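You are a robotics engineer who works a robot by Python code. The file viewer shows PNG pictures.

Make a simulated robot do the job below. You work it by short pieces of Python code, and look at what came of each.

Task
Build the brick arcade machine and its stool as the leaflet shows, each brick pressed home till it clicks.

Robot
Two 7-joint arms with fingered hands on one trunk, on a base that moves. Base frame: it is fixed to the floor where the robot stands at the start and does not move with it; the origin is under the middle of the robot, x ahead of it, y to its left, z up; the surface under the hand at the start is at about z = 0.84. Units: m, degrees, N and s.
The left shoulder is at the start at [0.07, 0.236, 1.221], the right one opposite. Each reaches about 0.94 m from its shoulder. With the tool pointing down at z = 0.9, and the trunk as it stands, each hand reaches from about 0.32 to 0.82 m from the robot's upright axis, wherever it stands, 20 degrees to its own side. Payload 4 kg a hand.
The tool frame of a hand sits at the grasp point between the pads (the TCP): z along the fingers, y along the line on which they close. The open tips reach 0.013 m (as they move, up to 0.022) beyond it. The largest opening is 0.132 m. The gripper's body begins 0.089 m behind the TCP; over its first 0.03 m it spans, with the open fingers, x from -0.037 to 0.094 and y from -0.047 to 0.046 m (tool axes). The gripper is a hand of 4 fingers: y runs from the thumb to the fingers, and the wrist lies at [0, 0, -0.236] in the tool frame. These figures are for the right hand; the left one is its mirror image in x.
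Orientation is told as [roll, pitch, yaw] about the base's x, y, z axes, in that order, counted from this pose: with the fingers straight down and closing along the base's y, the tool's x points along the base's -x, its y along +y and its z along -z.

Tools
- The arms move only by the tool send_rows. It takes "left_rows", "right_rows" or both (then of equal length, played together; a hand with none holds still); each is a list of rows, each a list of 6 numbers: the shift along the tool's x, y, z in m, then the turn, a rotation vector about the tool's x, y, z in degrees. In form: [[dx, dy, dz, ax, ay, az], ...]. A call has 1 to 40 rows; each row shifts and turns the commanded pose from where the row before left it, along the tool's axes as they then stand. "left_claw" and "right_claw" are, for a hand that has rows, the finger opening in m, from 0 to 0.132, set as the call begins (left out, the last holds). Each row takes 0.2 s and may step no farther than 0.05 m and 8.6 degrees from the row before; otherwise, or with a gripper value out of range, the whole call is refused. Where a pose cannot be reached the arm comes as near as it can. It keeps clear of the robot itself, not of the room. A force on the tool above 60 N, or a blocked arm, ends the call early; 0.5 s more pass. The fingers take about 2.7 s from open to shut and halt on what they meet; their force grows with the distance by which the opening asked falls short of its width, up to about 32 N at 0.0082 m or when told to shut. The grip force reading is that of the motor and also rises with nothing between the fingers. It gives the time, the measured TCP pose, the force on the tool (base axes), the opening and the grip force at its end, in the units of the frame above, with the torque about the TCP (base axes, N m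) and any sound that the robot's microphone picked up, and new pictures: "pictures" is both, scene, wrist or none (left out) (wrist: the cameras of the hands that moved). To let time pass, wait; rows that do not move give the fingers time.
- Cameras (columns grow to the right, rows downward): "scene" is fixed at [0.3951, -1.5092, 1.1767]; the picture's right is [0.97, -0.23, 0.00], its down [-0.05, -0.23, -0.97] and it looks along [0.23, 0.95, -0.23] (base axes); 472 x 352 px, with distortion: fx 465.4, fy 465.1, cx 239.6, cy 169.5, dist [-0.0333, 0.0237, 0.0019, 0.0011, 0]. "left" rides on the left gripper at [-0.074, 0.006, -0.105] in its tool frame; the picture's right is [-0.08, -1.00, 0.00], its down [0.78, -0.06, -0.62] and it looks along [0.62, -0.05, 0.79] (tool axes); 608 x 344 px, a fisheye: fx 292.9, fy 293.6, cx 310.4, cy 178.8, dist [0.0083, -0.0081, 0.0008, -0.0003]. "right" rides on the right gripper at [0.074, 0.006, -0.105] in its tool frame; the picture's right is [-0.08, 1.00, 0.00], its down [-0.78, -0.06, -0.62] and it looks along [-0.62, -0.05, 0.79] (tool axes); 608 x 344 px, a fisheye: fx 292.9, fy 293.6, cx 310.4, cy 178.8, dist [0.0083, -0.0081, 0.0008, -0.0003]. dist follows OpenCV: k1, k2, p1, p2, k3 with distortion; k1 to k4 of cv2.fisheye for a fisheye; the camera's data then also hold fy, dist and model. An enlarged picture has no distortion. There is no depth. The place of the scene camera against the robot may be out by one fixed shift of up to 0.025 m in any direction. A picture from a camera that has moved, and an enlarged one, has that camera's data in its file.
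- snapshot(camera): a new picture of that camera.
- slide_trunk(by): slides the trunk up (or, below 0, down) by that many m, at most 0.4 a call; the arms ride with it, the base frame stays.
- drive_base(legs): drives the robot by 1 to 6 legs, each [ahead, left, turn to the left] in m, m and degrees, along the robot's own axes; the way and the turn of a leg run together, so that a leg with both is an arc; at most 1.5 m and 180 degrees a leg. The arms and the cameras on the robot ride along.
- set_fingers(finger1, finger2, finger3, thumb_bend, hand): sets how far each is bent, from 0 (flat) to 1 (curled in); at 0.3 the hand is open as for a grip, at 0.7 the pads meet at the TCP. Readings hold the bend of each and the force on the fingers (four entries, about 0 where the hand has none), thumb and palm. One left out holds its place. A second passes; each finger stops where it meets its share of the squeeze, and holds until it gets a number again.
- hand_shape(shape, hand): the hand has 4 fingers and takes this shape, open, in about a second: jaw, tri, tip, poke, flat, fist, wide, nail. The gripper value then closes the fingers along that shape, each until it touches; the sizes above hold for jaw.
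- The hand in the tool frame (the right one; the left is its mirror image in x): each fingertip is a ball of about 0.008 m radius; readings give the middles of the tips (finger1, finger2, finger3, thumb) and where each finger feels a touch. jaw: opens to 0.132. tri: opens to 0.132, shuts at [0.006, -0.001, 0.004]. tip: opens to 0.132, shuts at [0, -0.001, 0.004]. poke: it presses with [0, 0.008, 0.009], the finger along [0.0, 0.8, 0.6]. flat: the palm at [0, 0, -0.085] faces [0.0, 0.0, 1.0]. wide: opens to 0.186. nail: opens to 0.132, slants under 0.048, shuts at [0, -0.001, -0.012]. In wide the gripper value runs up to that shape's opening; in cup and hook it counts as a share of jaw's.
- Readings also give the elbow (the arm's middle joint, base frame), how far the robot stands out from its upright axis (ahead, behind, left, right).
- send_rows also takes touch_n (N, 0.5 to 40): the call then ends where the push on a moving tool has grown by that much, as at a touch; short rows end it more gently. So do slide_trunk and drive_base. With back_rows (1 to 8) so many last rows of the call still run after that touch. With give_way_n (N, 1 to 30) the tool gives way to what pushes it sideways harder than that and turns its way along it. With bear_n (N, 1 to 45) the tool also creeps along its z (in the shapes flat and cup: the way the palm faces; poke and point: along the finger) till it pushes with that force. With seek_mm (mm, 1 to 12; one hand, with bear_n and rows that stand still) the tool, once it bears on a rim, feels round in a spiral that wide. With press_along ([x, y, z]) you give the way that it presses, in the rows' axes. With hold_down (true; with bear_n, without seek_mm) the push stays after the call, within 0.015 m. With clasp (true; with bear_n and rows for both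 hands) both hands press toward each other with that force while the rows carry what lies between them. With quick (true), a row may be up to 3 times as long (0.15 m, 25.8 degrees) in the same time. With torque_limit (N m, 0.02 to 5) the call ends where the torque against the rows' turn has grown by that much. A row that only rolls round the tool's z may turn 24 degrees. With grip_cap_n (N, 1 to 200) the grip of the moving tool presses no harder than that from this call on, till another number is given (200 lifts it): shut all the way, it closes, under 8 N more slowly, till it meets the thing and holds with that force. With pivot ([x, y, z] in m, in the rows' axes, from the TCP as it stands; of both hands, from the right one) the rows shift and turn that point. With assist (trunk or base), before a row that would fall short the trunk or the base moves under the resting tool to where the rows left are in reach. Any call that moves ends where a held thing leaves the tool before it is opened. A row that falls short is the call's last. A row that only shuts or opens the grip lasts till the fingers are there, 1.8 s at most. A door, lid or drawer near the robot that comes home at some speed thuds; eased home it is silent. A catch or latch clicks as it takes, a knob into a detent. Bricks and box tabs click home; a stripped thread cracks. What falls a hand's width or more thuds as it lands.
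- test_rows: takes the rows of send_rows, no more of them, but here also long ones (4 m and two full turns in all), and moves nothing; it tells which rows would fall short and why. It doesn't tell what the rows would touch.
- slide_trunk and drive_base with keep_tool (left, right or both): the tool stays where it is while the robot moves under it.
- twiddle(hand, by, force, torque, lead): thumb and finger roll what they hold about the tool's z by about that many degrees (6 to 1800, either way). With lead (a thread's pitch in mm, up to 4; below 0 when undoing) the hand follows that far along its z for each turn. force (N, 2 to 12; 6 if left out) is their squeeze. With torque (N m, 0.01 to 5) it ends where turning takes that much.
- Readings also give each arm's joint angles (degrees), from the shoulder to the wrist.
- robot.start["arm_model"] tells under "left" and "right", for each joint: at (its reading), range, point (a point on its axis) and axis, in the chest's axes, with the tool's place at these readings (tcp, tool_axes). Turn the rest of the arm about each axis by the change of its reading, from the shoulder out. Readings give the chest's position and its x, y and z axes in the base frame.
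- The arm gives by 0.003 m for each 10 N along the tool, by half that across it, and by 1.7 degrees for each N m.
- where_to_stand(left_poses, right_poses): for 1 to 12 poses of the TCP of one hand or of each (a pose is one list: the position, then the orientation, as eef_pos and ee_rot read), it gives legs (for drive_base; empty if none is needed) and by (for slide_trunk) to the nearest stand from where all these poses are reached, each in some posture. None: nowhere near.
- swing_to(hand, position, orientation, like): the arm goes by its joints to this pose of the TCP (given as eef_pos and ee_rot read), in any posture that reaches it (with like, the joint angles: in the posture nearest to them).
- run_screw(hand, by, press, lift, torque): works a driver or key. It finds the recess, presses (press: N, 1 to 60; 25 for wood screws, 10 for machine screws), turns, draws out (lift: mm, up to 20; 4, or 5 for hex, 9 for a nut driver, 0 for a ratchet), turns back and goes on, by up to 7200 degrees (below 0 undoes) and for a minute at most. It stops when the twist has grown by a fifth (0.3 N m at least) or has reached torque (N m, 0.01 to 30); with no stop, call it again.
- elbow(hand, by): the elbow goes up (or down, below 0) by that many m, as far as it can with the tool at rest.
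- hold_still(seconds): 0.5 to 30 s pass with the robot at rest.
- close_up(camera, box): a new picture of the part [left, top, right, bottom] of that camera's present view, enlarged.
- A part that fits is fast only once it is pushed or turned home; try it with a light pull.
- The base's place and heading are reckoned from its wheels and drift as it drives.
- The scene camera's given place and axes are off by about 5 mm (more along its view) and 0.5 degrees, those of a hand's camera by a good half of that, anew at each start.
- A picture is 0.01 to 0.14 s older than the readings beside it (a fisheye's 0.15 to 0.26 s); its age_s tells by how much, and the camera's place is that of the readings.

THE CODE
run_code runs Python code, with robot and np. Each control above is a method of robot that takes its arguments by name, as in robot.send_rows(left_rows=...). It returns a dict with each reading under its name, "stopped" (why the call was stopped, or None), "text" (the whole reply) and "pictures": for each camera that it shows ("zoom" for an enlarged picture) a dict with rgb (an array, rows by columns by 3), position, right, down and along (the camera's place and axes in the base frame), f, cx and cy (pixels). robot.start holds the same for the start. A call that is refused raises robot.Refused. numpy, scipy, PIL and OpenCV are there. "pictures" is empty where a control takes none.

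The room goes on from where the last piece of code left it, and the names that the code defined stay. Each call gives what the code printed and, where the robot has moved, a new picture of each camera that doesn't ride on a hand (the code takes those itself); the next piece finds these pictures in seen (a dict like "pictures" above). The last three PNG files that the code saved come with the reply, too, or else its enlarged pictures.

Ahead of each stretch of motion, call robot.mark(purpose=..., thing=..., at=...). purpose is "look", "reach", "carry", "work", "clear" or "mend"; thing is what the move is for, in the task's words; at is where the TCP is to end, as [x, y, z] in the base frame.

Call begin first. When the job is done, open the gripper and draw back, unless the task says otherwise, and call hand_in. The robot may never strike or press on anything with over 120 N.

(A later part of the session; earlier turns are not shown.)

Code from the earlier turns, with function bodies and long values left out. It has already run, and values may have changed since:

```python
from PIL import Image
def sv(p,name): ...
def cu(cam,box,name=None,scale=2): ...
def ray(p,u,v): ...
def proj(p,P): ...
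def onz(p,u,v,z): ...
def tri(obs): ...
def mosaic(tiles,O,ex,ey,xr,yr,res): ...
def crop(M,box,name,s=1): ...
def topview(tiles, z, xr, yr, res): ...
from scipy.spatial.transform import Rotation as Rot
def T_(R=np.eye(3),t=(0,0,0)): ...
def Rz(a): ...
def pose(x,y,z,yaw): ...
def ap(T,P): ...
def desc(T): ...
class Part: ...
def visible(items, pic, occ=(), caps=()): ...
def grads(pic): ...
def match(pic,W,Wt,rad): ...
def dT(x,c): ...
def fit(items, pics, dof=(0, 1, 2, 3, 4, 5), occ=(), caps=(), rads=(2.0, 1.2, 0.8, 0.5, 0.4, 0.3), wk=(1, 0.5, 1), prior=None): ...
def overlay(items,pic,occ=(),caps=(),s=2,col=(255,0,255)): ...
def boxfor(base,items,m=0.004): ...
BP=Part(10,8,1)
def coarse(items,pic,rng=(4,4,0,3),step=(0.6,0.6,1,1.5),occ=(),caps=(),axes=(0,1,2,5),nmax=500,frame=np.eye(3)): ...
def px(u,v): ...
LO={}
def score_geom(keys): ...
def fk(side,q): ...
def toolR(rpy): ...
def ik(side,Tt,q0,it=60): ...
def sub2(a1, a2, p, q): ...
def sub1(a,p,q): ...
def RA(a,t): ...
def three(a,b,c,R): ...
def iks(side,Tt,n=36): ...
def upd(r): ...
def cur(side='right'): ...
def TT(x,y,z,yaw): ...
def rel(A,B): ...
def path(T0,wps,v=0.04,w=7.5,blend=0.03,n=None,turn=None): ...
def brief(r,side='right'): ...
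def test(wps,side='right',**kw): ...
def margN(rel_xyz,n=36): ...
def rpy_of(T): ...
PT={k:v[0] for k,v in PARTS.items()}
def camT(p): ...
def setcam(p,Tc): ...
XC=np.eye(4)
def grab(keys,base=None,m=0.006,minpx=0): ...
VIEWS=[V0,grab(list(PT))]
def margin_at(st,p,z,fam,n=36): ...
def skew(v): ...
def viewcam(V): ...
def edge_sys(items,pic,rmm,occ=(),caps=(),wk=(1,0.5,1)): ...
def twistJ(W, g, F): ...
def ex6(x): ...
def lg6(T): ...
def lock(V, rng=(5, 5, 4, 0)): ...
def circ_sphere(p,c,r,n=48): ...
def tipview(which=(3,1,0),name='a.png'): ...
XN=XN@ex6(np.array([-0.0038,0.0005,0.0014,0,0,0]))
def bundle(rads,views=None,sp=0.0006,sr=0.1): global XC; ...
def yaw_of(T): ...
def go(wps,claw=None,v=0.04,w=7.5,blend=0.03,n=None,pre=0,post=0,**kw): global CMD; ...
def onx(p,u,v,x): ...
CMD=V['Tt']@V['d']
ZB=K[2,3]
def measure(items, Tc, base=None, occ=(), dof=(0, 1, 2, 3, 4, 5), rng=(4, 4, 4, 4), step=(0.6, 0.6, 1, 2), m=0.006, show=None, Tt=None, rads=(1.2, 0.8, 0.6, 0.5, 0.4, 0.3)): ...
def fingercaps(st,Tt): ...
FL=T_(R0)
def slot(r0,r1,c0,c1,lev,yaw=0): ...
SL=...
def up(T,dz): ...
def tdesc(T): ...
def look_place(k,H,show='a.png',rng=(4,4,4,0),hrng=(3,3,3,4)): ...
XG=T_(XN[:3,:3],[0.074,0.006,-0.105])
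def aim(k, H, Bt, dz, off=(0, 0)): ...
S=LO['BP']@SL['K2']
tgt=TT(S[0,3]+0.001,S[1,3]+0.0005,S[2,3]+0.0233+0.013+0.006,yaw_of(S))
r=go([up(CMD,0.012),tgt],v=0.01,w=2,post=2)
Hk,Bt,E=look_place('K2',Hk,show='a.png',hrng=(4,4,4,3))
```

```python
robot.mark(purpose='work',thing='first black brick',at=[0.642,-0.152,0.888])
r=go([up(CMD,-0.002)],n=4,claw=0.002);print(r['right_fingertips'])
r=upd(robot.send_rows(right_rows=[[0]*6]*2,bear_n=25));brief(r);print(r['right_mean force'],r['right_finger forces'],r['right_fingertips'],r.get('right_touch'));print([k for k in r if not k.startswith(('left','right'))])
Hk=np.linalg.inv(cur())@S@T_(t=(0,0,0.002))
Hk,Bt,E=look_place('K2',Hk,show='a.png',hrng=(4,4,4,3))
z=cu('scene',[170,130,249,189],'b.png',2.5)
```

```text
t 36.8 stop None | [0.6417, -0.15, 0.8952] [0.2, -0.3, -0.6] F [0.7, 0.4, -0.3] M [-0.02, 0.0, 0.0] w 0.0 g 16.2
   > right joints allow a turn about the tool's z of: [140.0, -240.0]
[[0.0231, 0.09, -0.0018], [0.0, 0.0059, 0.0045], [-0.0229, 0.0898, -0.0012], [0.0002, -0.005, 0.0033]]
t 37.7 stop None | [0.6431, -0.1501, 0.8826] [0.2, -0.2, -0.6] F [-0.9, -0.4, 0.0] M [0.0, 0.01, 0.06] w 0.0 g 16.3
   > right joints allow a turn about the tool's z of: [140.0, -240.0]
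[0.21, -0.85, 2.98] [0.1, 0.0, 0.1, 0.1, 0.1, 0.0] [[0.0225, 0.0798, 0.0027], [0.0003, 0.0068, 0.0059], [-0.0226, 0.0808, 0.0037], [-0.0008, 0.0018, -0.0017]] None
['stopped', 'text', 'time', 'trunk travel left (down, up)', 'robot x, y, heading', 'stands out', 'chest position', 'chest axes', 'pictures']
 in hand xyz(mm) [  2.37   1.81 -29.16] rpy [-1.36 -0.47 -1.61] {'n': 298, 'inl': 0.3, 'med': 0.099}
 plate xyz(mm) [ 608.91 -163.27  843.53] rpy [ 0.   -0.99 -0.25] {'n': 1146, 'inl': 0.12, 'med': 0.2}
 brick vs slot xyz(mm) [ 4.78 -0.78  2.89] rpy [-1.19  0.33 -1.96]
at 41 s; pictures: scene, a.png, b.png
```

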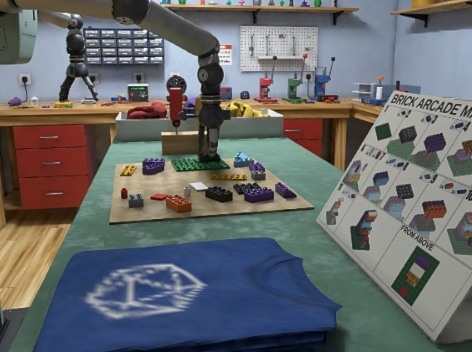

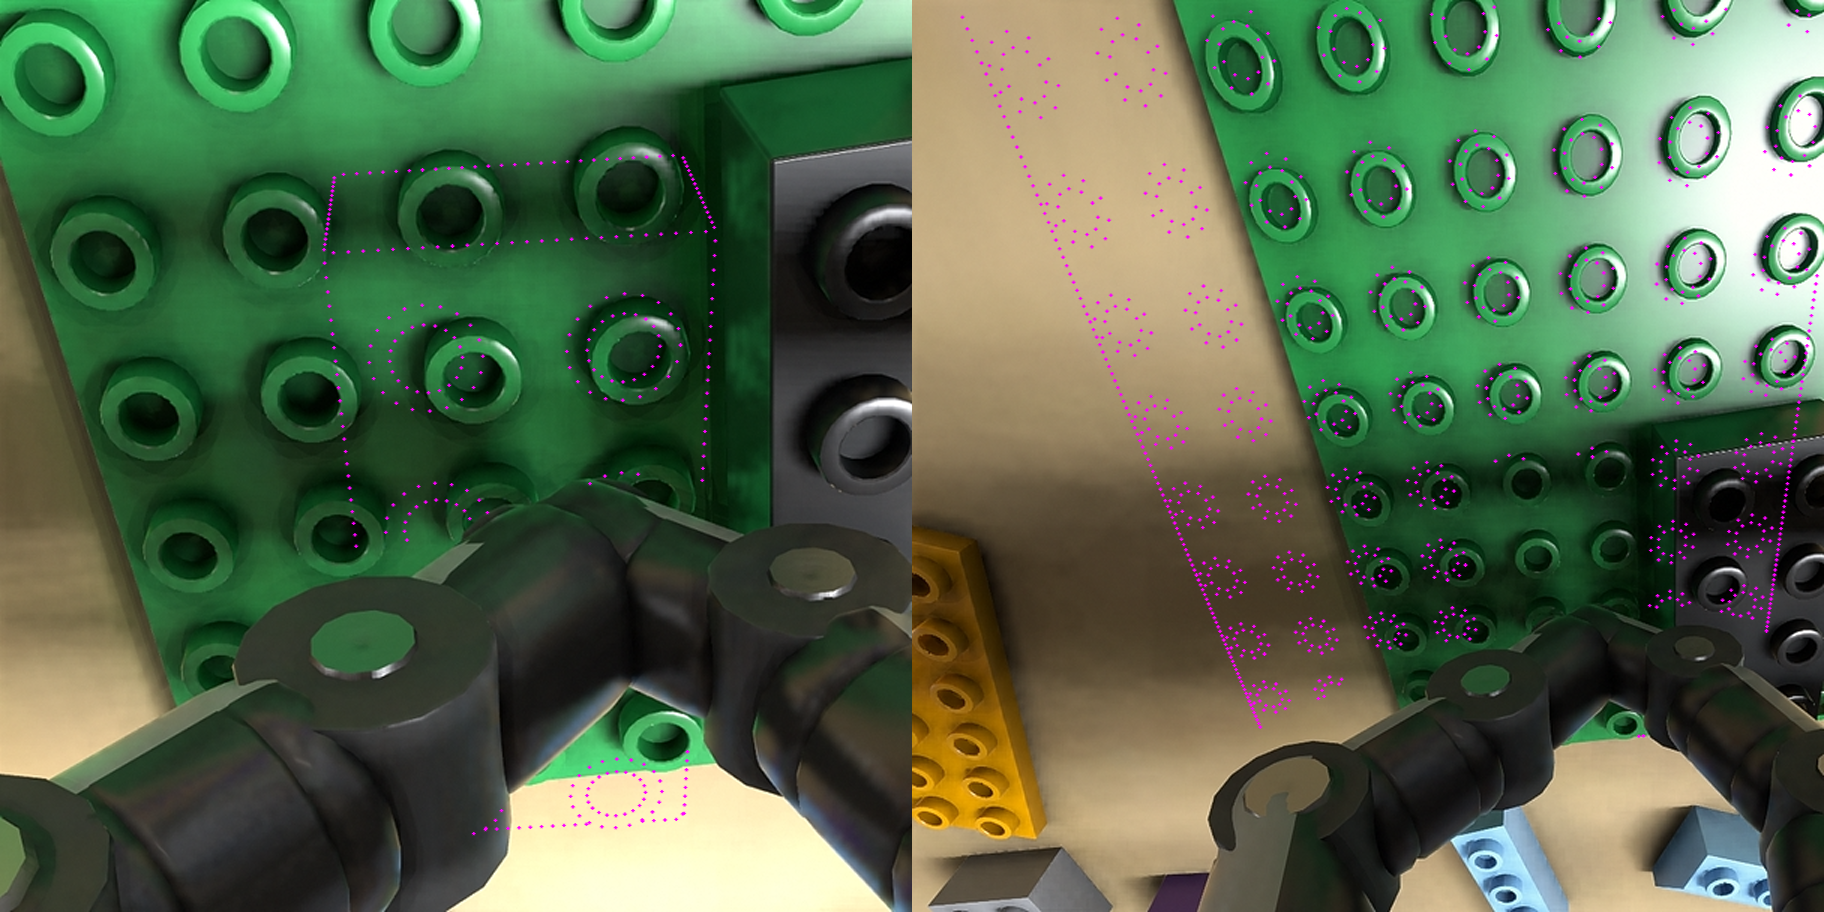

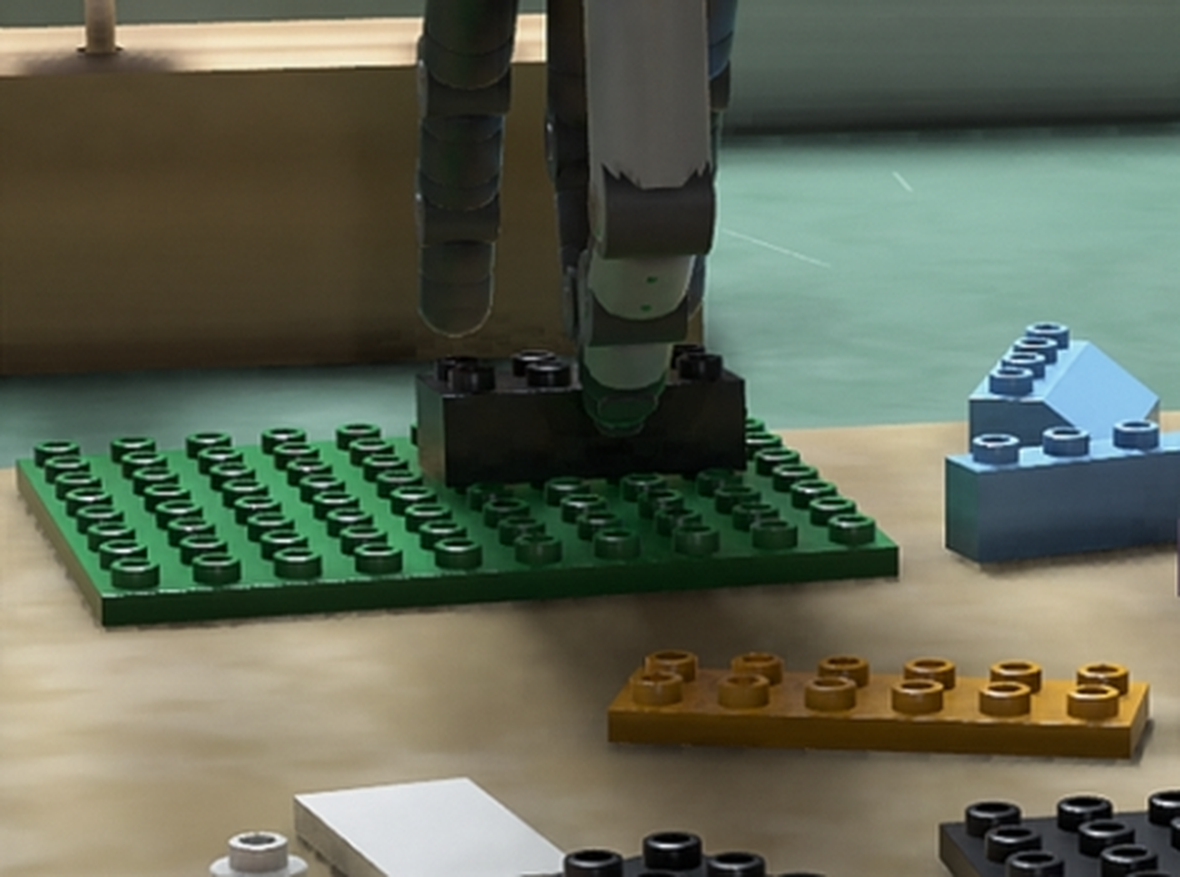

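```python
b=robot.snapshot(camera='right')['pictures']['right'];Image.fromarray(b['rgb']).resize((1216,688),Image.LANCZOS).save('b.png')
BP0=LO['BP'].copy()
Bt=np.linalg.inv(cur())@T_(t=(-0.003,0.037,0))@BP0
D,i,im=measure([(BP,Bt)],XN@XC,b,rng=(7,7,3,4),step=(.7,.7,1,1),m=0.002,occ=[(PT['K2'],Bt@SL['K2'])]);Bt=D@Bt;print(desc(cur()@Bt),i)
Hk=Bt@SL['K2']@T_(t=(0,0,.003))
D,i,im2=measure([(PT['K2'],Hk)],XN@XC,b,rng=(3,3,4,2));Hk=D@Hk;print(desc(np.linalg.inv(Bt@SL['K2'])@Hk),i)
Image.fromarray(np.hstack([im,im2])).save('a.png')
print(r['text'])
print(tdesc(camT(b)@np.linalg.inv(XG)))
```

```text
xyz(mm) [ 607.95 -128.55  845.84] rpy [0.02 0.29 2.29] {'n': 1121, 'inl': 0.79, 'med': 0.067}
xyz(mm) [0.19 0.04 1.17] rpy [-3.69 -0.02  0.02] {'n': 360, 'inl': 0.86, 'med': 0.055}
time: 37.7
left_eef_pos: [0.2007, 0.6194, 0.9986]
left_ee_rot: [0.1, 0.0, 69.8]
left_ft_force: [-0.3, -1.0, 0.1]
left_mean force: [-0.27, -0.29, 0.27]
left_torque: [0.02, 0.0, 0.0]
left_gripper_width: 0.1318
left_grip_force: 0.2
left_shape: jaw
left_bend: [0.3, 0.3, 0.3, 0.3]
left_finger forces: [0.0, 0.0, 0.1, 0.0, 0.0, 0.0]
left_fingertips: [[-0.0235, 0.0742, 0.0053], [0.0, 0.0744, 0.0049], [0.0234, 0.0735, 0.0059], [-0.0002, -0.0763, 0.004]]
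left_joint angles: [61.5, 120.5, -82.1, 114.5, -68.6, 5.7, -114.1]
left_elbow: [-0.0587, 0.5504, 1.4167]
right_eef_pos: [0.6431, -0.1501, 0.8826]
right_ee_rot: [0.2, -0.2, -0.6]
right_ft_force: [-0.9, -0.4, 0.0]
right_mean force: [0.21, -0.85, 2.98]
right_torque: [0.0, 0.01, 0.06]
right_gripper_width: 0.0
right_grip_force: 16.3
right_shape: tip
right_bend: [0.24, 0.7, 0.25, 0.73]
right_finger forces: [0.1, 0.0, 0.1, 0.1, 0.1, 0.0]
right_fingertips: [[0.0225, 0.0798, 0.0027], [0.0003, 0.0068, 0.0059], [-0.0226, 0.0808, 0.0037], [-0.0008, 0.0018, -0.0017]]
right_joint angles: [84.9, 14.5, -111.5, 56.0, -67.7, 8.2, 44.8]
right_elbow: [0.4125, -0.2965, 1.296]
right joints allow a turn about the tool's z of: [140.0, -240.0]
trunk travel left (down, up): [-0.82, 0.12]
robot x, y, heading: [0.0004, -0.0027, -0.2]
stands out: [0.697, 0.288, 0.72, 0.375]
chest position: [0.0044, 0.0034, 1.3374]
chest axes: [[1.0, 0.0001, -0.0031], [-0.0001, 1.0, -0.0018], [0.0031, 0.0018, 1.0]]
xyz(mm) [ 643.18 -151.03  884.41] rpy [ 0.18 -0.41 -0.59]
at 45 s; pictures: b.png, a.png
```

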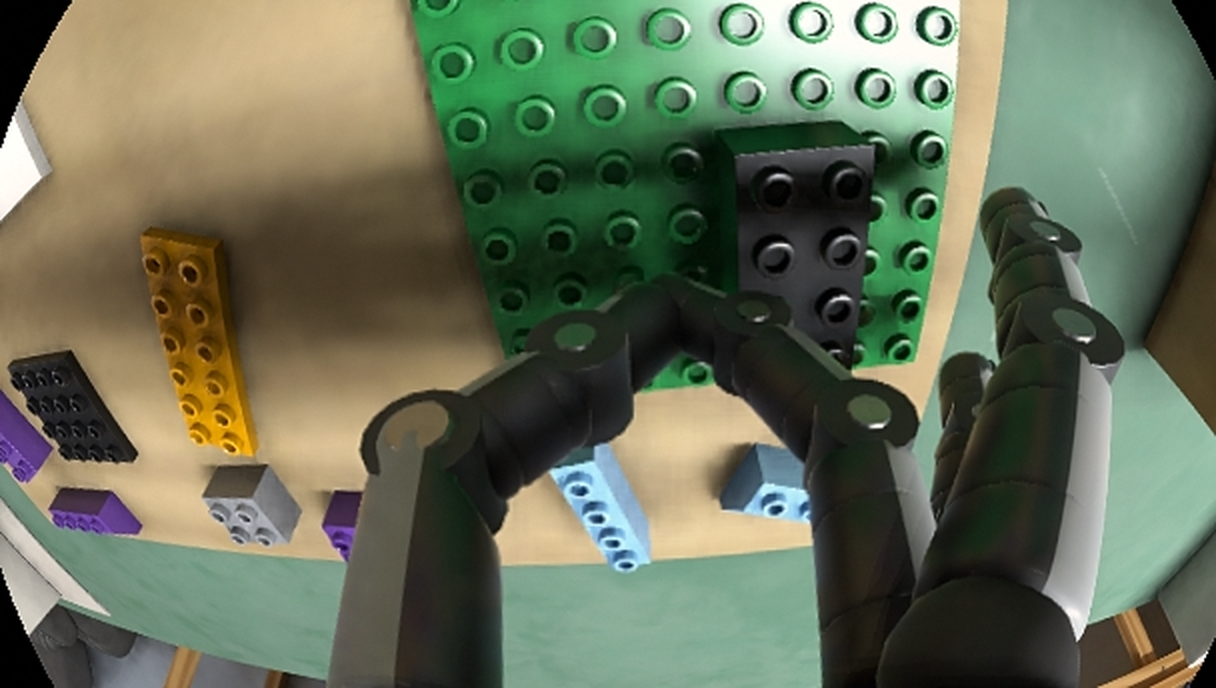

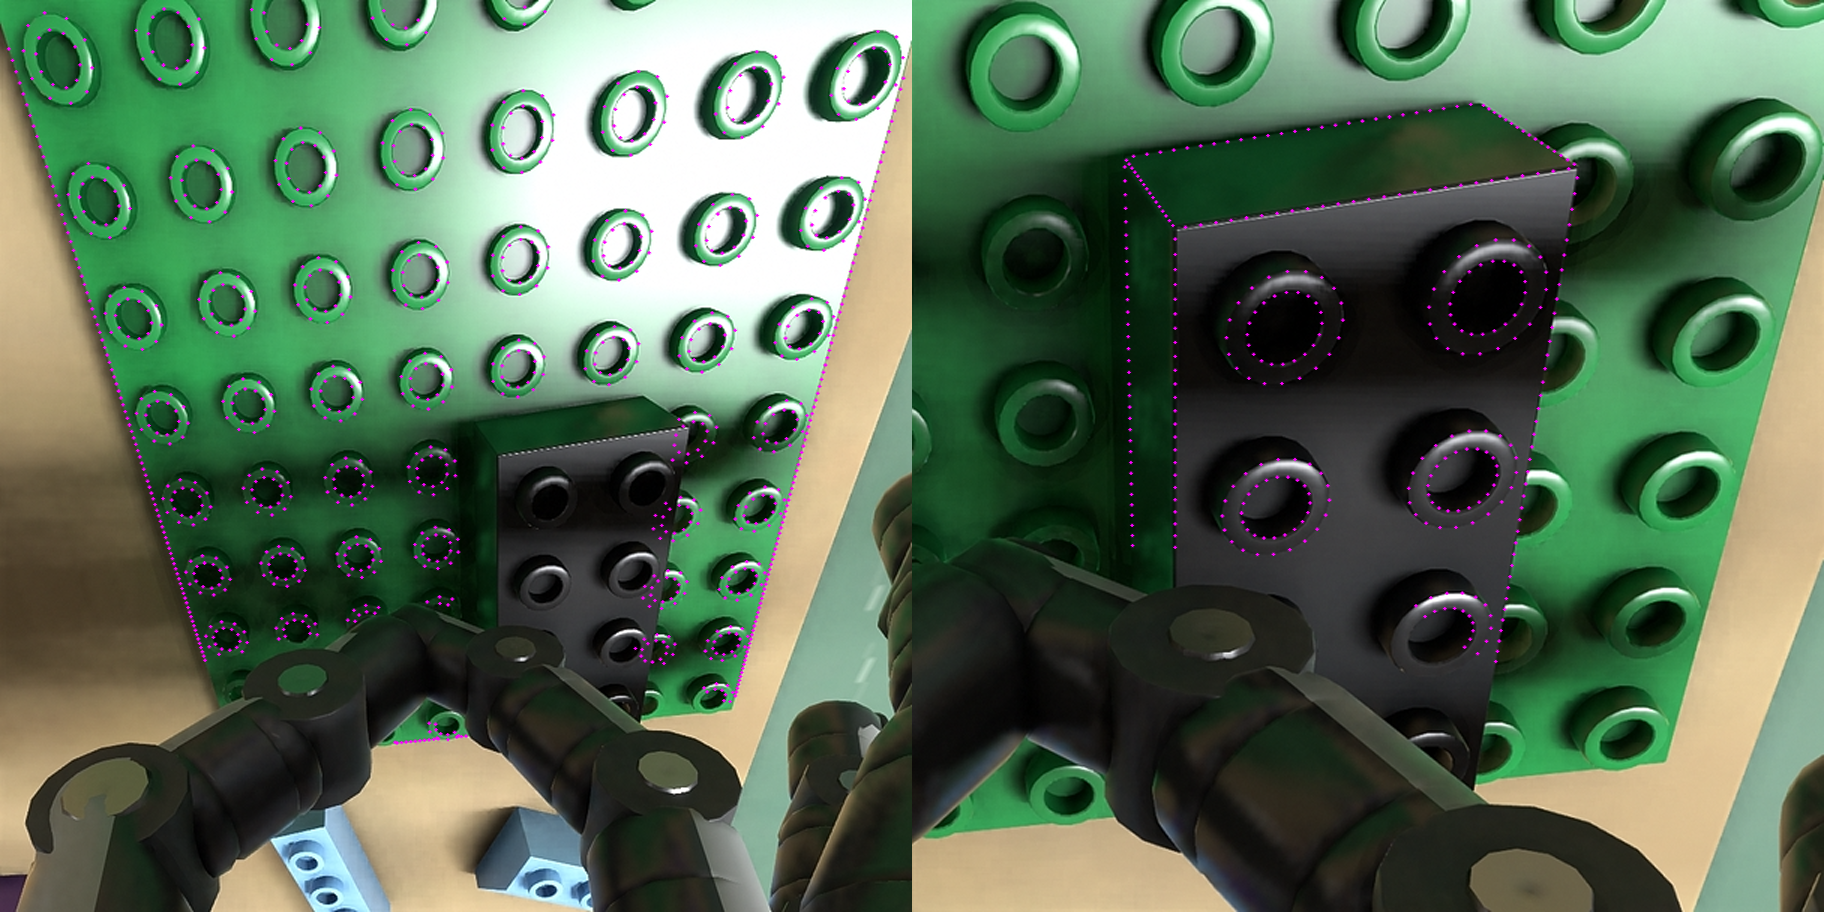

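```python
Bw=cur()@Bt;LO['BP']=pose(Bw[0,3],Bw[1,3],ZB,yaw_of(Bw));BUILT=[]
def avgpose(A,B): return A@ex6(0.5*lg6(np.linalg.inv(A)@B))
CMD=avgpose(cur(),camT(b)@np.linalg.inv(XG))
K=LO['K1'];ps=yaw_of(K)+90
robot.mark(purpose='reach',thing='second black brick',at=[K[0,3],K[1,3],ZB+0.02])
wps=[up(CMD,0.04),TT(K[0,3],K[1,3],0.922,ps),TT(K[0,3],K[1,3],0.895,ps)]
print(robot.test_rows(right_rows=path(CMD,wps))['text'])
r=go(wps,claw=0.080,post=3);print(r['right_fingertips'],r['right_joint angles'])
V=grab(['K1','P4','KP','RW','TW','OR','PS','Y1','G1']);print(list(V['z']));VIEWS.append(V);print(lock(V)[0])
for V_ in VIEWS: V_['z'].pop('BP',None) if False else None
LOBP=LO['BP'].copy();LO['BP']=BP0;bundle((1.5,1,.7,.5,.4));BP0=LO['BP'];LO['BP']=LOBP
Image.fromarray(V['base']['rgb']).resize((1216,688),Image.LANCZOS).save('b.png')
print(desc(FL@np.linalg.inv(V['Tt']@V['d'])@LO['K1']))
```

```text
every row is in reach
right fingertips at the last pose, as now bent (base frame): [[0.537, -0.411, 0.898], [0.596, -0.472, 0.889], [0.577, -0.389, 0.898], [0.599, -0.477, 0.896]]
t 48.5 stop None | [0.5988, -0.4787, 0.8951] [0.0, 0.4, 28.5] F [0.0, 0.0, -0.1] M [0.03, -0.01, 0.01] w 0.0786 g 0.2
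   > right joints allow a turn about the tool's z of: [200.0, -170.0]
[[0.0232, 0.1028, -0.0121], [0.0001, 0.0482, 0.0054], [-0.0227, 0.1022, -0.0117], [0.0004, -0.0486, 0.0033]] [91.3, 44.8, -124.1, 57.9, -61.7, 17.8, -11.3]
['K1', 'P4', 'KP', 'RW', 'TW', 'PS', 'G1']
[-0.0005 -0.002   0.    ]
cam in tool xyz(mm) [  72.64    2.04 -103.94] rpy [-37.95   0.19  94.49] sd [0.65 0.76 1.32 0.04 0.08 0.09] zb 0.8463175394175031
xyz(mm) [-0.08  0.49  0.52] rpy [-0.01 -0.05  0.03] 0.73 0.94
xyz(mm) [-0.38 -0.08 -0.96] rpy [0.02 0.03 0.01] 0.73 0.915
xyz(mm) [-0.03 -0.28  0.14] rpy [ 0.05  0.09 -0.02] 0.75 0.9299999999999999
xyz(mm) [ 0.93 -0.7   0.16] rpy [-0.01  0.03  0.02] 0.88 0.945
xyz(mm) [-0.55  0.54  0.15] rpy [-0.08 -0.1  -0.04] 0.93 0.94
xyz(mm) [  1.1   -0.46 -48.62] rpy [  0.3   -0.08 -90.25]
at 49 s; pictures: scene, b.png
```

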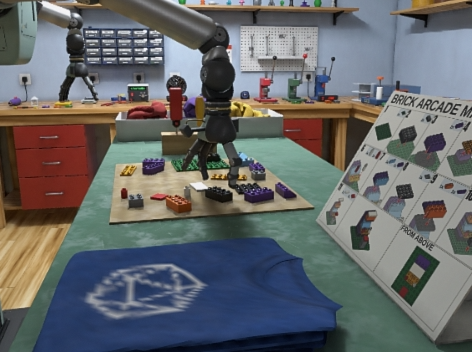

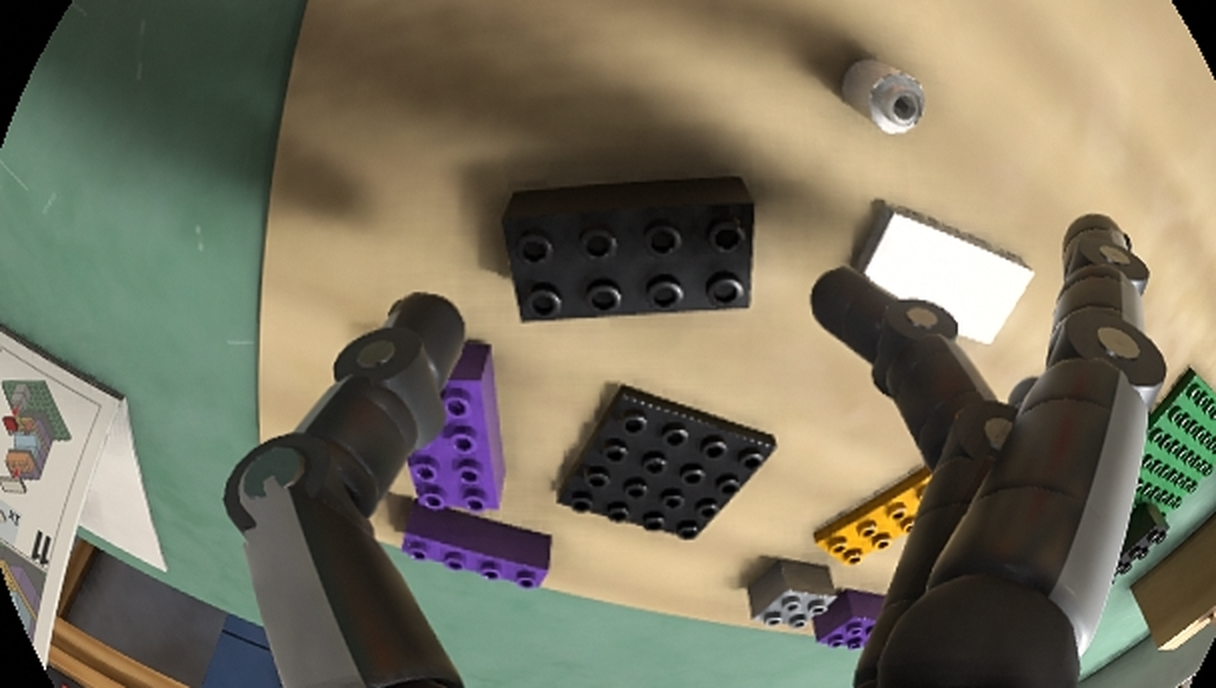

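```python
CMD=V['Tt']@V['d'];ZB=LO['K1'][2,3];K=LO['K1']
r=go([TT(K[0,3],K[1,3],ZB+0.0195,yaw_of(K)+90)],v=0.014,claw=0.074)
def grip(wd,n=3,**kw):
    r=upd(robot.send_rows(right_rows=[[0]*6]*n,right_claw=wd,**kw));brief(r);print('  mean',r.get('right_mean force'),'ff',r['right_finger forces'],r['right_fingertips'],r.get('right_touch'));return r
r=grip(0.059,grip_cap_n=200)
Hk=np.linalg.inv(CMD)@LO['K1']
D,info,im=measure([(PT['K1'],Hk)],XN@XC,show='b.png');Hk=D@Hk;print(desc(FL@Hk),info)
```

```text
t 49.8 stop None | [0.601, -0.4791, 0.8652] [-0.1, 0.1, 28.5] F [0.0, -0.6, 0.8] M [0.02, 0.03, -0.01] w 0.0741 g 0.0
   > right joints allow a turn about the tool's z of: [210.0, -170.0]
t 51.5 stop None | [0.6016, -0.4777, 0.8701] [-0.6, -0.2, 28.5] F [0.2, -0.6, 8.2] M [-0.05, -0.06, 0.0] w 0.0549 g 1.8
   > right joints allow a turn about the tool's z of: [210.0, -170.0]
  mean [-0.18, -0.34, 3.07] ff [0.1, 0.6, 0.1, 0.1, 0.8, 0.1] [[0.0229, 0.0915, -0.0044], [-0.0004, 0.035, 0.0045], [-0.0237, 0.0916, -0.0041], [-0.0006, -0.0379, 0.0033]] [None, [-0.0008, 0.0309, 0.0061], None, [-0.0001, -0.0331, 0.0073]]
xyz(mm) [ -0.78  -0.15 -23.5 ] rpy [  0.07   0.36 -90.06] {'n': 528, 'inl': 0.93, 'med': 0.03}
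at 51 s; pictures: scene, b.png
```

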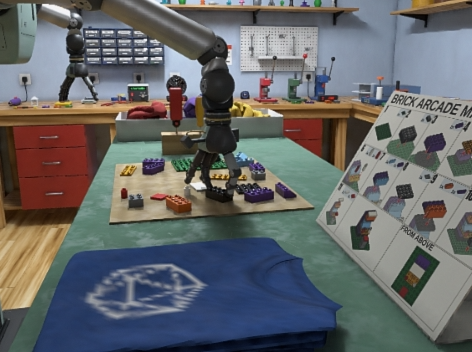

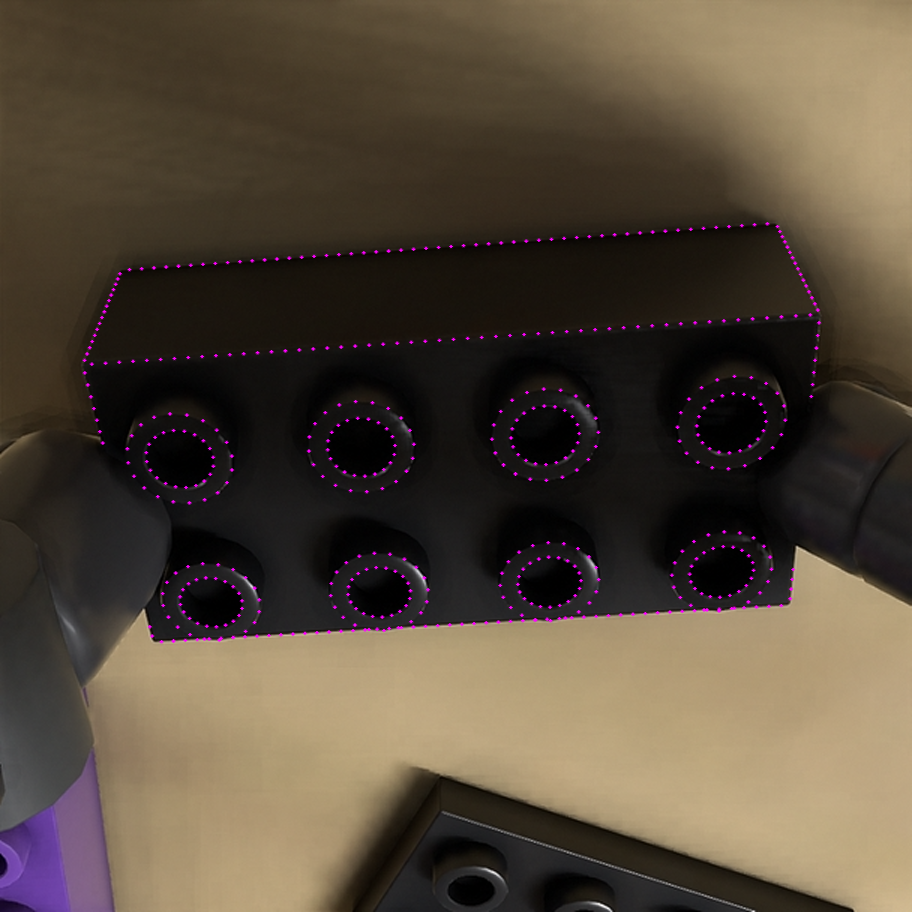

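```python
for i in range(3):
    r=upd(robot.hold_still(seconds=0.5));print(r['right_eef_pos'],r['right_mean force'],r['right_gripper_width'],r['right_grip_force'],r['right_finger forces'],r['right_bend'],r['right_fingertips'],r.get('right_touch'))
tz=tipview((3,1))
D,info,im=measure([(PT['K1'],Hk)],XN@XC);Hk=D@Hk;print(desc(FL@Hk),info)
z=cu('scene',[190,160,269,219],'b.png',2.5)
```

```text
[0.6018, -0.4774, 0.8705] [-1.07, -0.07, 11.91] 0.0571 0.4 [0.1, 0.0, 0.0, 0.0, 0.1, 0.0] [0.08, 0.53, 0.07, 0.52] [[0.0227, 0.0957, -0.0076], [0.0004, 0.0368, 0.0048], [-0.023, 0.0964, -0.0074], [0.0001, -0.0384, 0.0035]] None
[0.6007, -0.4778, 0.8658] [0.62, -0.55, 3.67] 0.0588 3.0 [0.0, 0.1, 0.1, 0.0, 0.2, 0.0] [0.05, 0.53, 0.06, 0.52] [[0.0233, 0.0991, -0.0098], [0.0004, 0.0368, 0.0048], [-0.0225, 0.0979, -0.0083], [-0.0003, -0.039, 0.0044]] None
[0.5997, -0.4781, 0.8682] [-0.02, -0.29, 4.02] 0.0566 1.0 [0.0, 0.0, 0.0, 0.1, 0.0, 0.0] [0.12, 0.53, 0.1, 0.53] [[0.0229, 0.0932, -0.0049], [0.0004, 0.0354, 0.0048], [-0.0236, 0.0944, -0.0057], [-0.0005, -0.0381, 0.0028]] None
xyz(mm) [ -0.41   0.15 -22.02] rpy [  0.16   0.31 -90.04] {'n': 530, 'inl': 0.93, 'med': 0.032}
at 53 s; pictures: scene, a.png, b.png
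```

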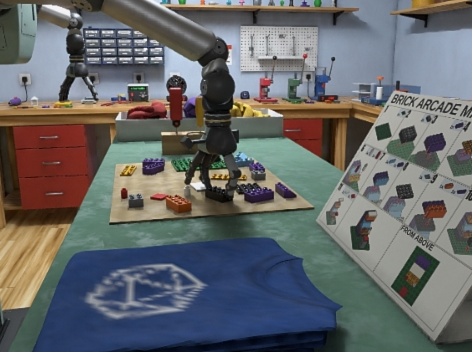

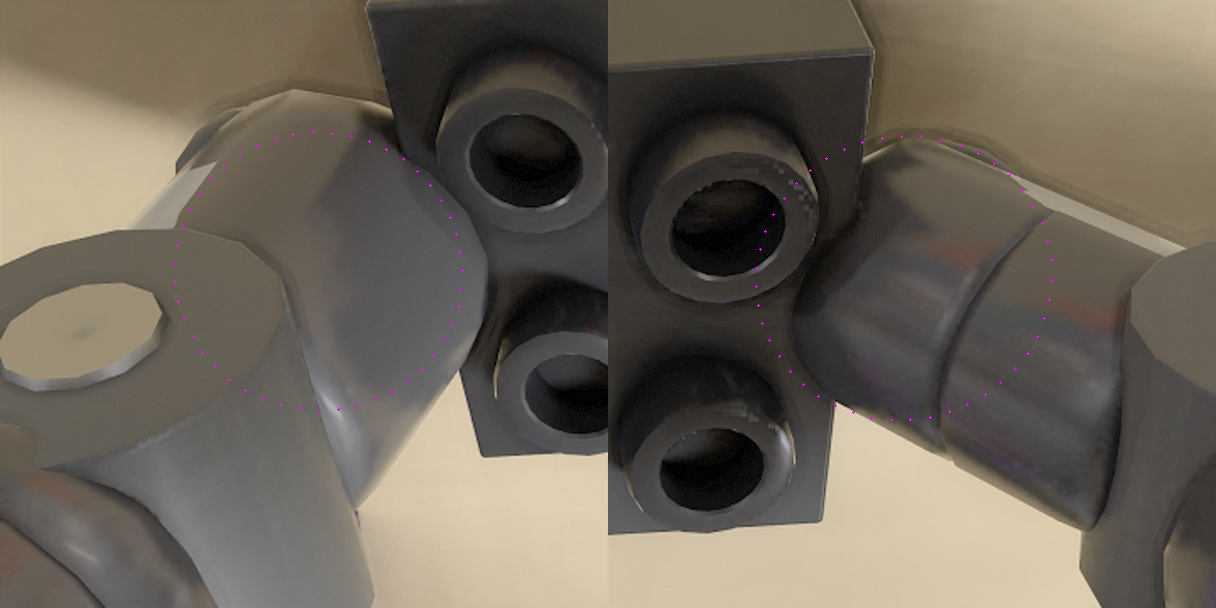

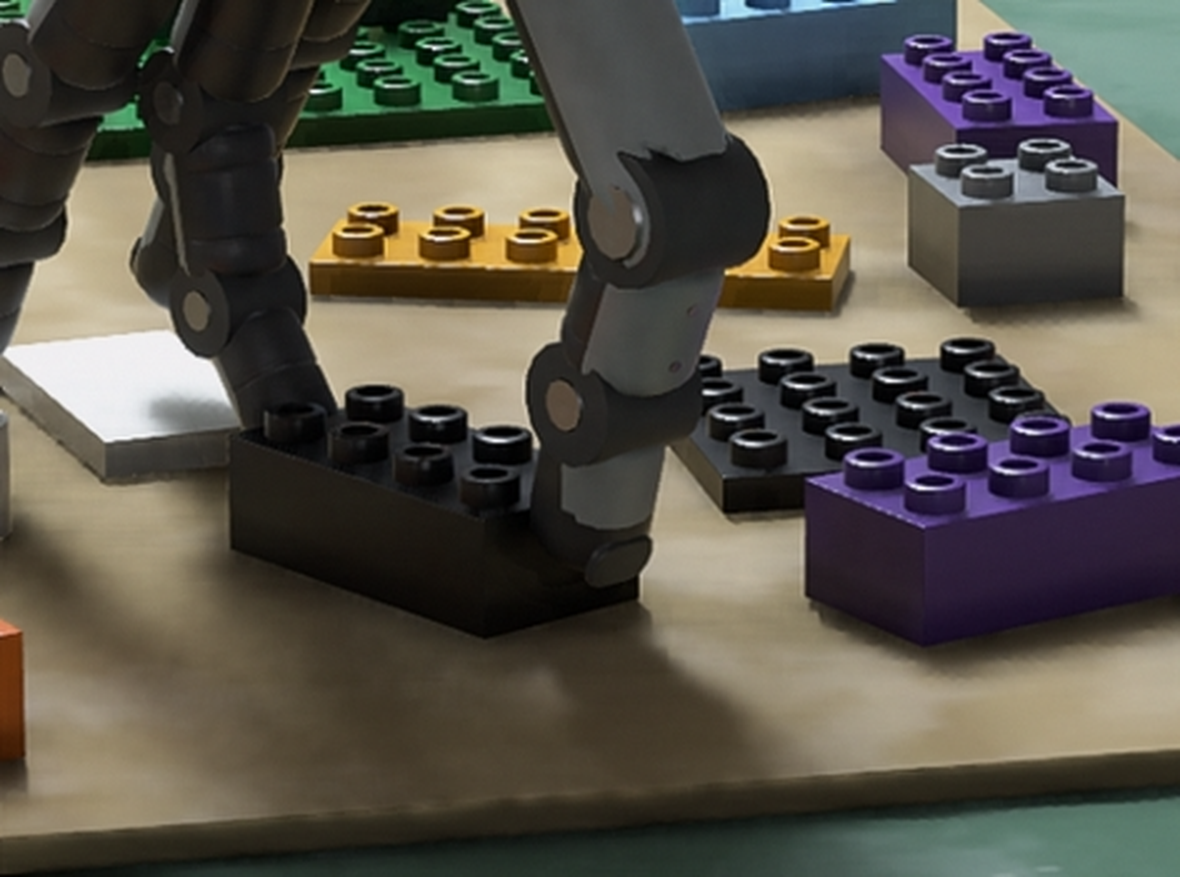

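```python
robot.mark(purpose='mend',thing='second black brick',at=up(CMD,-0.0035)[:3,3].tolist())
r=go([up(CMD,-0.0035)],n=2,pre=1,claw=0.068)
r=grip(0.0,n=2,grip_cap_n=5)
for i in range(2):
    r=upd(robot.hold_still(seconds=0.5));print(r['right_eef_pos'],r['right_mean force'],r['right_gripper_width'],r['right_grip_force'],r['right_finger forces'],r['right_bend'],r['right_fingertips'],r.get('right_touch'))
Hk=np.linalg.inv(CMD)@LO['K1']
D,info,im=measure([(PT['K1'],Hk)],XN@XC,show='a.png');Hk=D@Hk;print(desc(FL@Hk),info)
```

```text
t 54.8 stop None | [0.6005, -0.4788, 0.863] [-0.2, 0.0, 28.5] F [-0.1, -0.3, -0.3] M [-0.02, -0.02, 0.02] w 0.067 g 0.2
   > right joints allow a turn about the tool's z of: [210.0, -170.0]
t 56.1 stop None | [0.6005, -0.4769, 0.865] [-0.2, 0.0, 28.5] F [0.4, 0.3, 3.9] M [0.0, 0.03, -0.02] w 0.0565 g 5.0
   > right joints allow a turn about the tool's z of: [210.0, -170.0]
  mean [0.07, -0.45, 2.24] ff [0.0, 0.1, 0.1, 0.0, 0.1, 0.0] [[0.0229, 0.1035, -0.0118], [0.0002, 0.0364, 0.0044], [-0.0232, 0.1028, -0.0123], [0.0004, -0.0379, 0.0039]] None
[0.6005, -0.4769, 0.865] [-0.56, -0.41, 4.53] 0.0552 5.1 [0.0, 2.2, 0.0, 0.1, 2.3, 0.0] [0.1, 0.54, 0.09, 0.53] [[0.0233, 0.0943, -0.0052], [0.0007, 0.0356, 0.0034], [-0.0231, 0.0941, -0.0043], [-0.0006, -0.0369, 0.0025]] [None, [0.0002, 0.0306, 0.0044], None, [-0.0006, -0.0323, 0.0032]]
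[0.6005, -0.4769, 0.865] [0.35, -0.19, 5.32] 0.0552 4.9 [0.1, 0.0, 0.0, 0.0, 0.0, 0.0] [0.16, 0.54, 0.15, 0.53] [[0.0236, 0.087, -0.0004], [0.0007, 0.0356, 0.0034], [-0.0225, 0.088, -0.001], [-0.0006, -0.0369, 0.0025]] None
xyz(mm) [  0.    -0.01 -19.05] rpy [  0.11   0.24 -89.99] {'n': 523, 'inl': 0.92, 'med': 0.033}
at 57 s; pictures: scene, a.png
```

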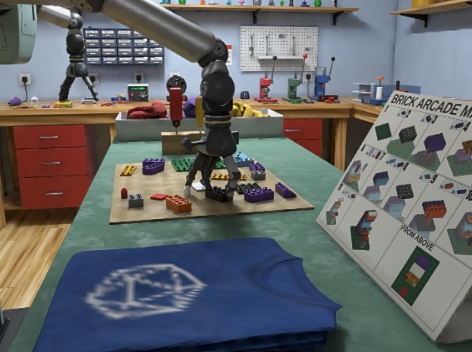

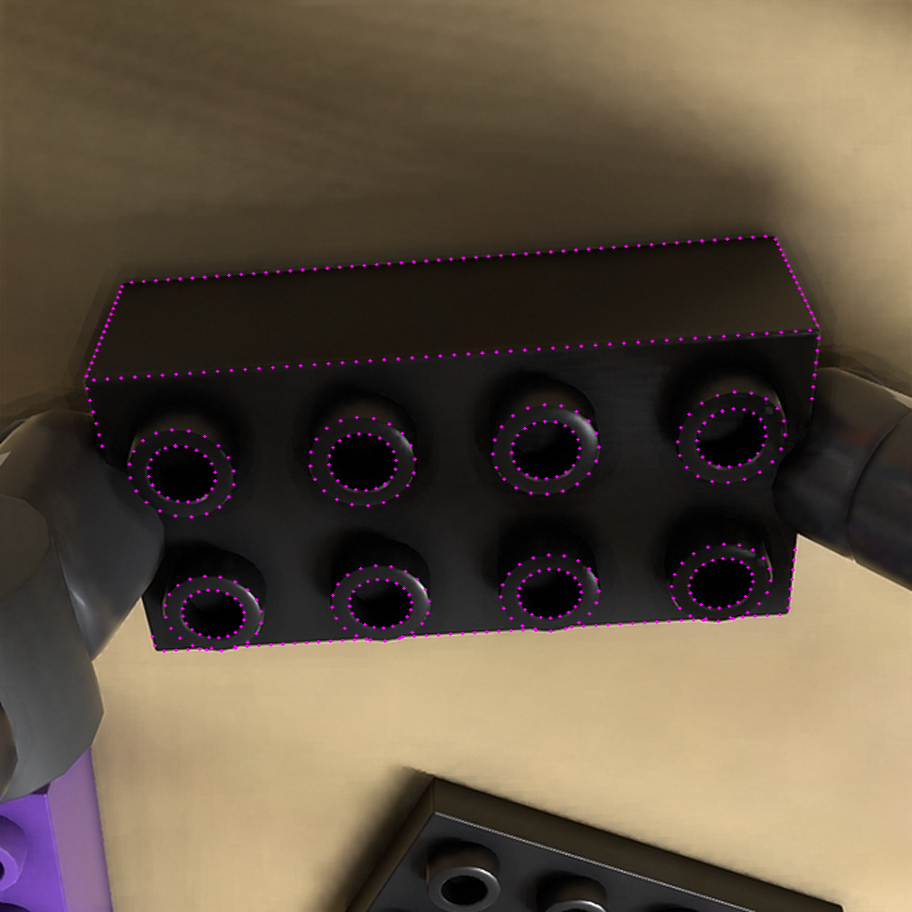

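```python
robot.mark(purpose='carry',thing='second black brick',at=(LO['BP']@SL['K1'])[:3,3].tolist())
r=go([up(CMD,0.018)],v=0.007,post=2);print(r['right_mean force'],r['right_finger forces'],r['right_fingertips'],r.get('right_touch'))
D,info,im=measure([(PT['K1'],Hk)],XN@XC,show='a.png',rng=(4,4,6,4));Hk=D@Hk;print(desc(FL@Hk),info)
z=cu('scene',[190,160,269,219],'b.png',2)
```

```text
t 58.4 stop None | [0.6008, -0.4787, 0.8811] [-0.2, 0.1, 28.6] F [-0.3, -0.9, -0.8] M [0.02, 0.01, -0.03] w 0.0535 g 5.5
   > right joints allow a turn about the tool's z of: [200.0, -170.0]
[0.23, 0.09, 0.07] [0.0, 4.5, 0.1, 0.0, 4.4, 0.1] [[0.0235, 0.0873, 0.0], [-0.0002, 0.0343, 0.0051], [-0.0225, 0.0896, -0.0016], [-0.0002, -0.0361, 0.002]] [None, [0.0, 0.032, 0.0044], None, [-0.0004, -0.0323, 0.003]]
xyz(mm) [  0.05   0.04 -19.93] rpy [  0.37  -0.47 -89.96] {'n': 521, 'inl': 0.94, 'med': 0.04}
at 58 s; pictures: scene, a.png, b.png
```

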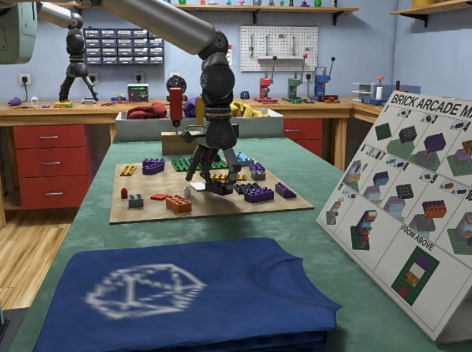

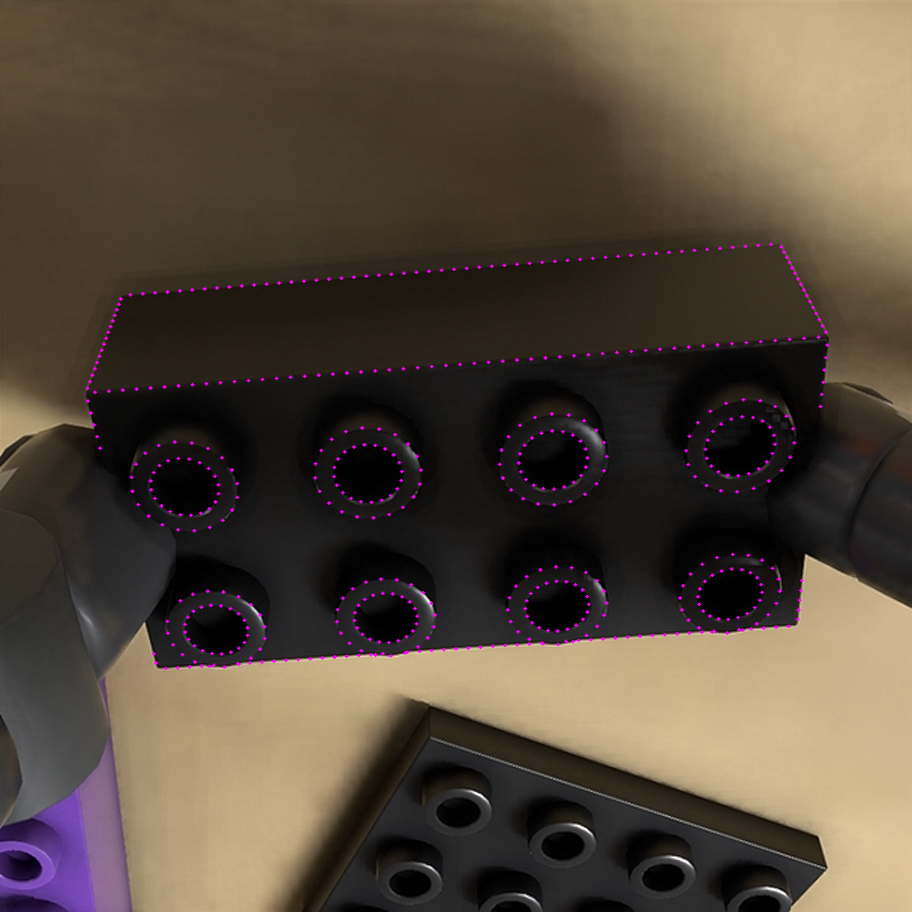

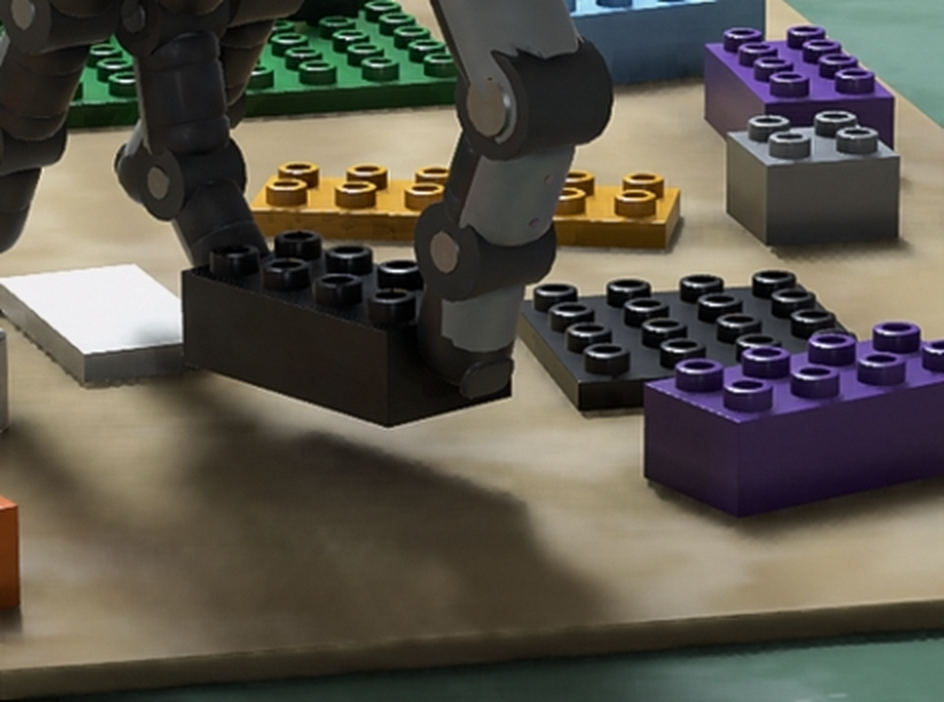

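```python
def carry(k,H,ztrav,dz=0.008,off=(0,0),lift=None,check=True,via=(),**kw):
    goal=LO['BP']@SL[k]@T_(t=(off[0],off[1],dz))@np.linalg.inv(H)
    a=CMD.copy();a[2,3]=max(ztrav if lift is None else lift,CMD[2,3]+0.001);c=goal.copy();c[2,3]=max(ztrav,goal[2,3]+0.001)
    wps=[a,*via,c,goal]
    if check:
        t=robot.test_rows(right_rows=path(CMD,wps))['text']
        if not t.startswith('every'): print(t);return None
    robot.mark(purpose='carry',thing=NAME[k],at=(LO['BP']@SL[k]@np.linalg.inv(H))[:3,3].tolist())
    return go(wps,post=3,**kw)
NAME=dict(K1='second black brick',K2='first black brick',P1='purple brick (step 3)',P2='purple brick (step 3)',Y1='yellow plate',Y2='yellow plate',P3='purple brick (step 5)',BS='light blue slope',RR='red round brick',RW='white round brick',P4='purple brick (step 7)',B1='light blue brick',KP='black plate',PS='purple slope',OR='orange brick',G1='grey stool brick',G2='grey stool brick',TW='white tile',TR='red tile')
BUILT=['K2'];SL0={k:v.copy() for k,v in SL.items()}
SL['K2']=SL0['K2']@T_(Rot.from_euler('x',-3.7,degrees=True).as_matrix(),(0,0,0.0012))
r=carry('K1',Hk,0.925,dz=0.009,off=(0,-0.003));print(r['right_joint angles'])
Hk,Bt,E=look_place('K1',Hk)
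```

```text
t 61.5 stop None | [0.6399, -0.1461, 0.8834] [0.4, 0.5, 92.1] F [0.7, -0.2, 0.0] M [-0.01, -0.04, 0.0] w 0.0535 g 4.7
   > right joints allow a turn about the tool's z of: [230.0, -140.0]
[90.9, 11.1, -125.7, 59.4, -59.3, 17.9, -39.2]
 in hand xyz(mm) [  0.12  -0.06 -20.22] rpy [ -0.29  -0.15 -89.8 ] {'n': 515, 'inl': 0.83, 'med': 0.07}
 plate xyz(mm) [ 607.85 -129.32  846.5 ] rpy [-0.02 -0.11  2.14] {'n': 1573, 'inl': 0.81, 'med': 0.084}
 brick vs slot xyz(mm) [-0.65 -2.03 10.21] rpy [-0.77  0.36  0.16]
at 62 s; pictures: scene, a.png
```

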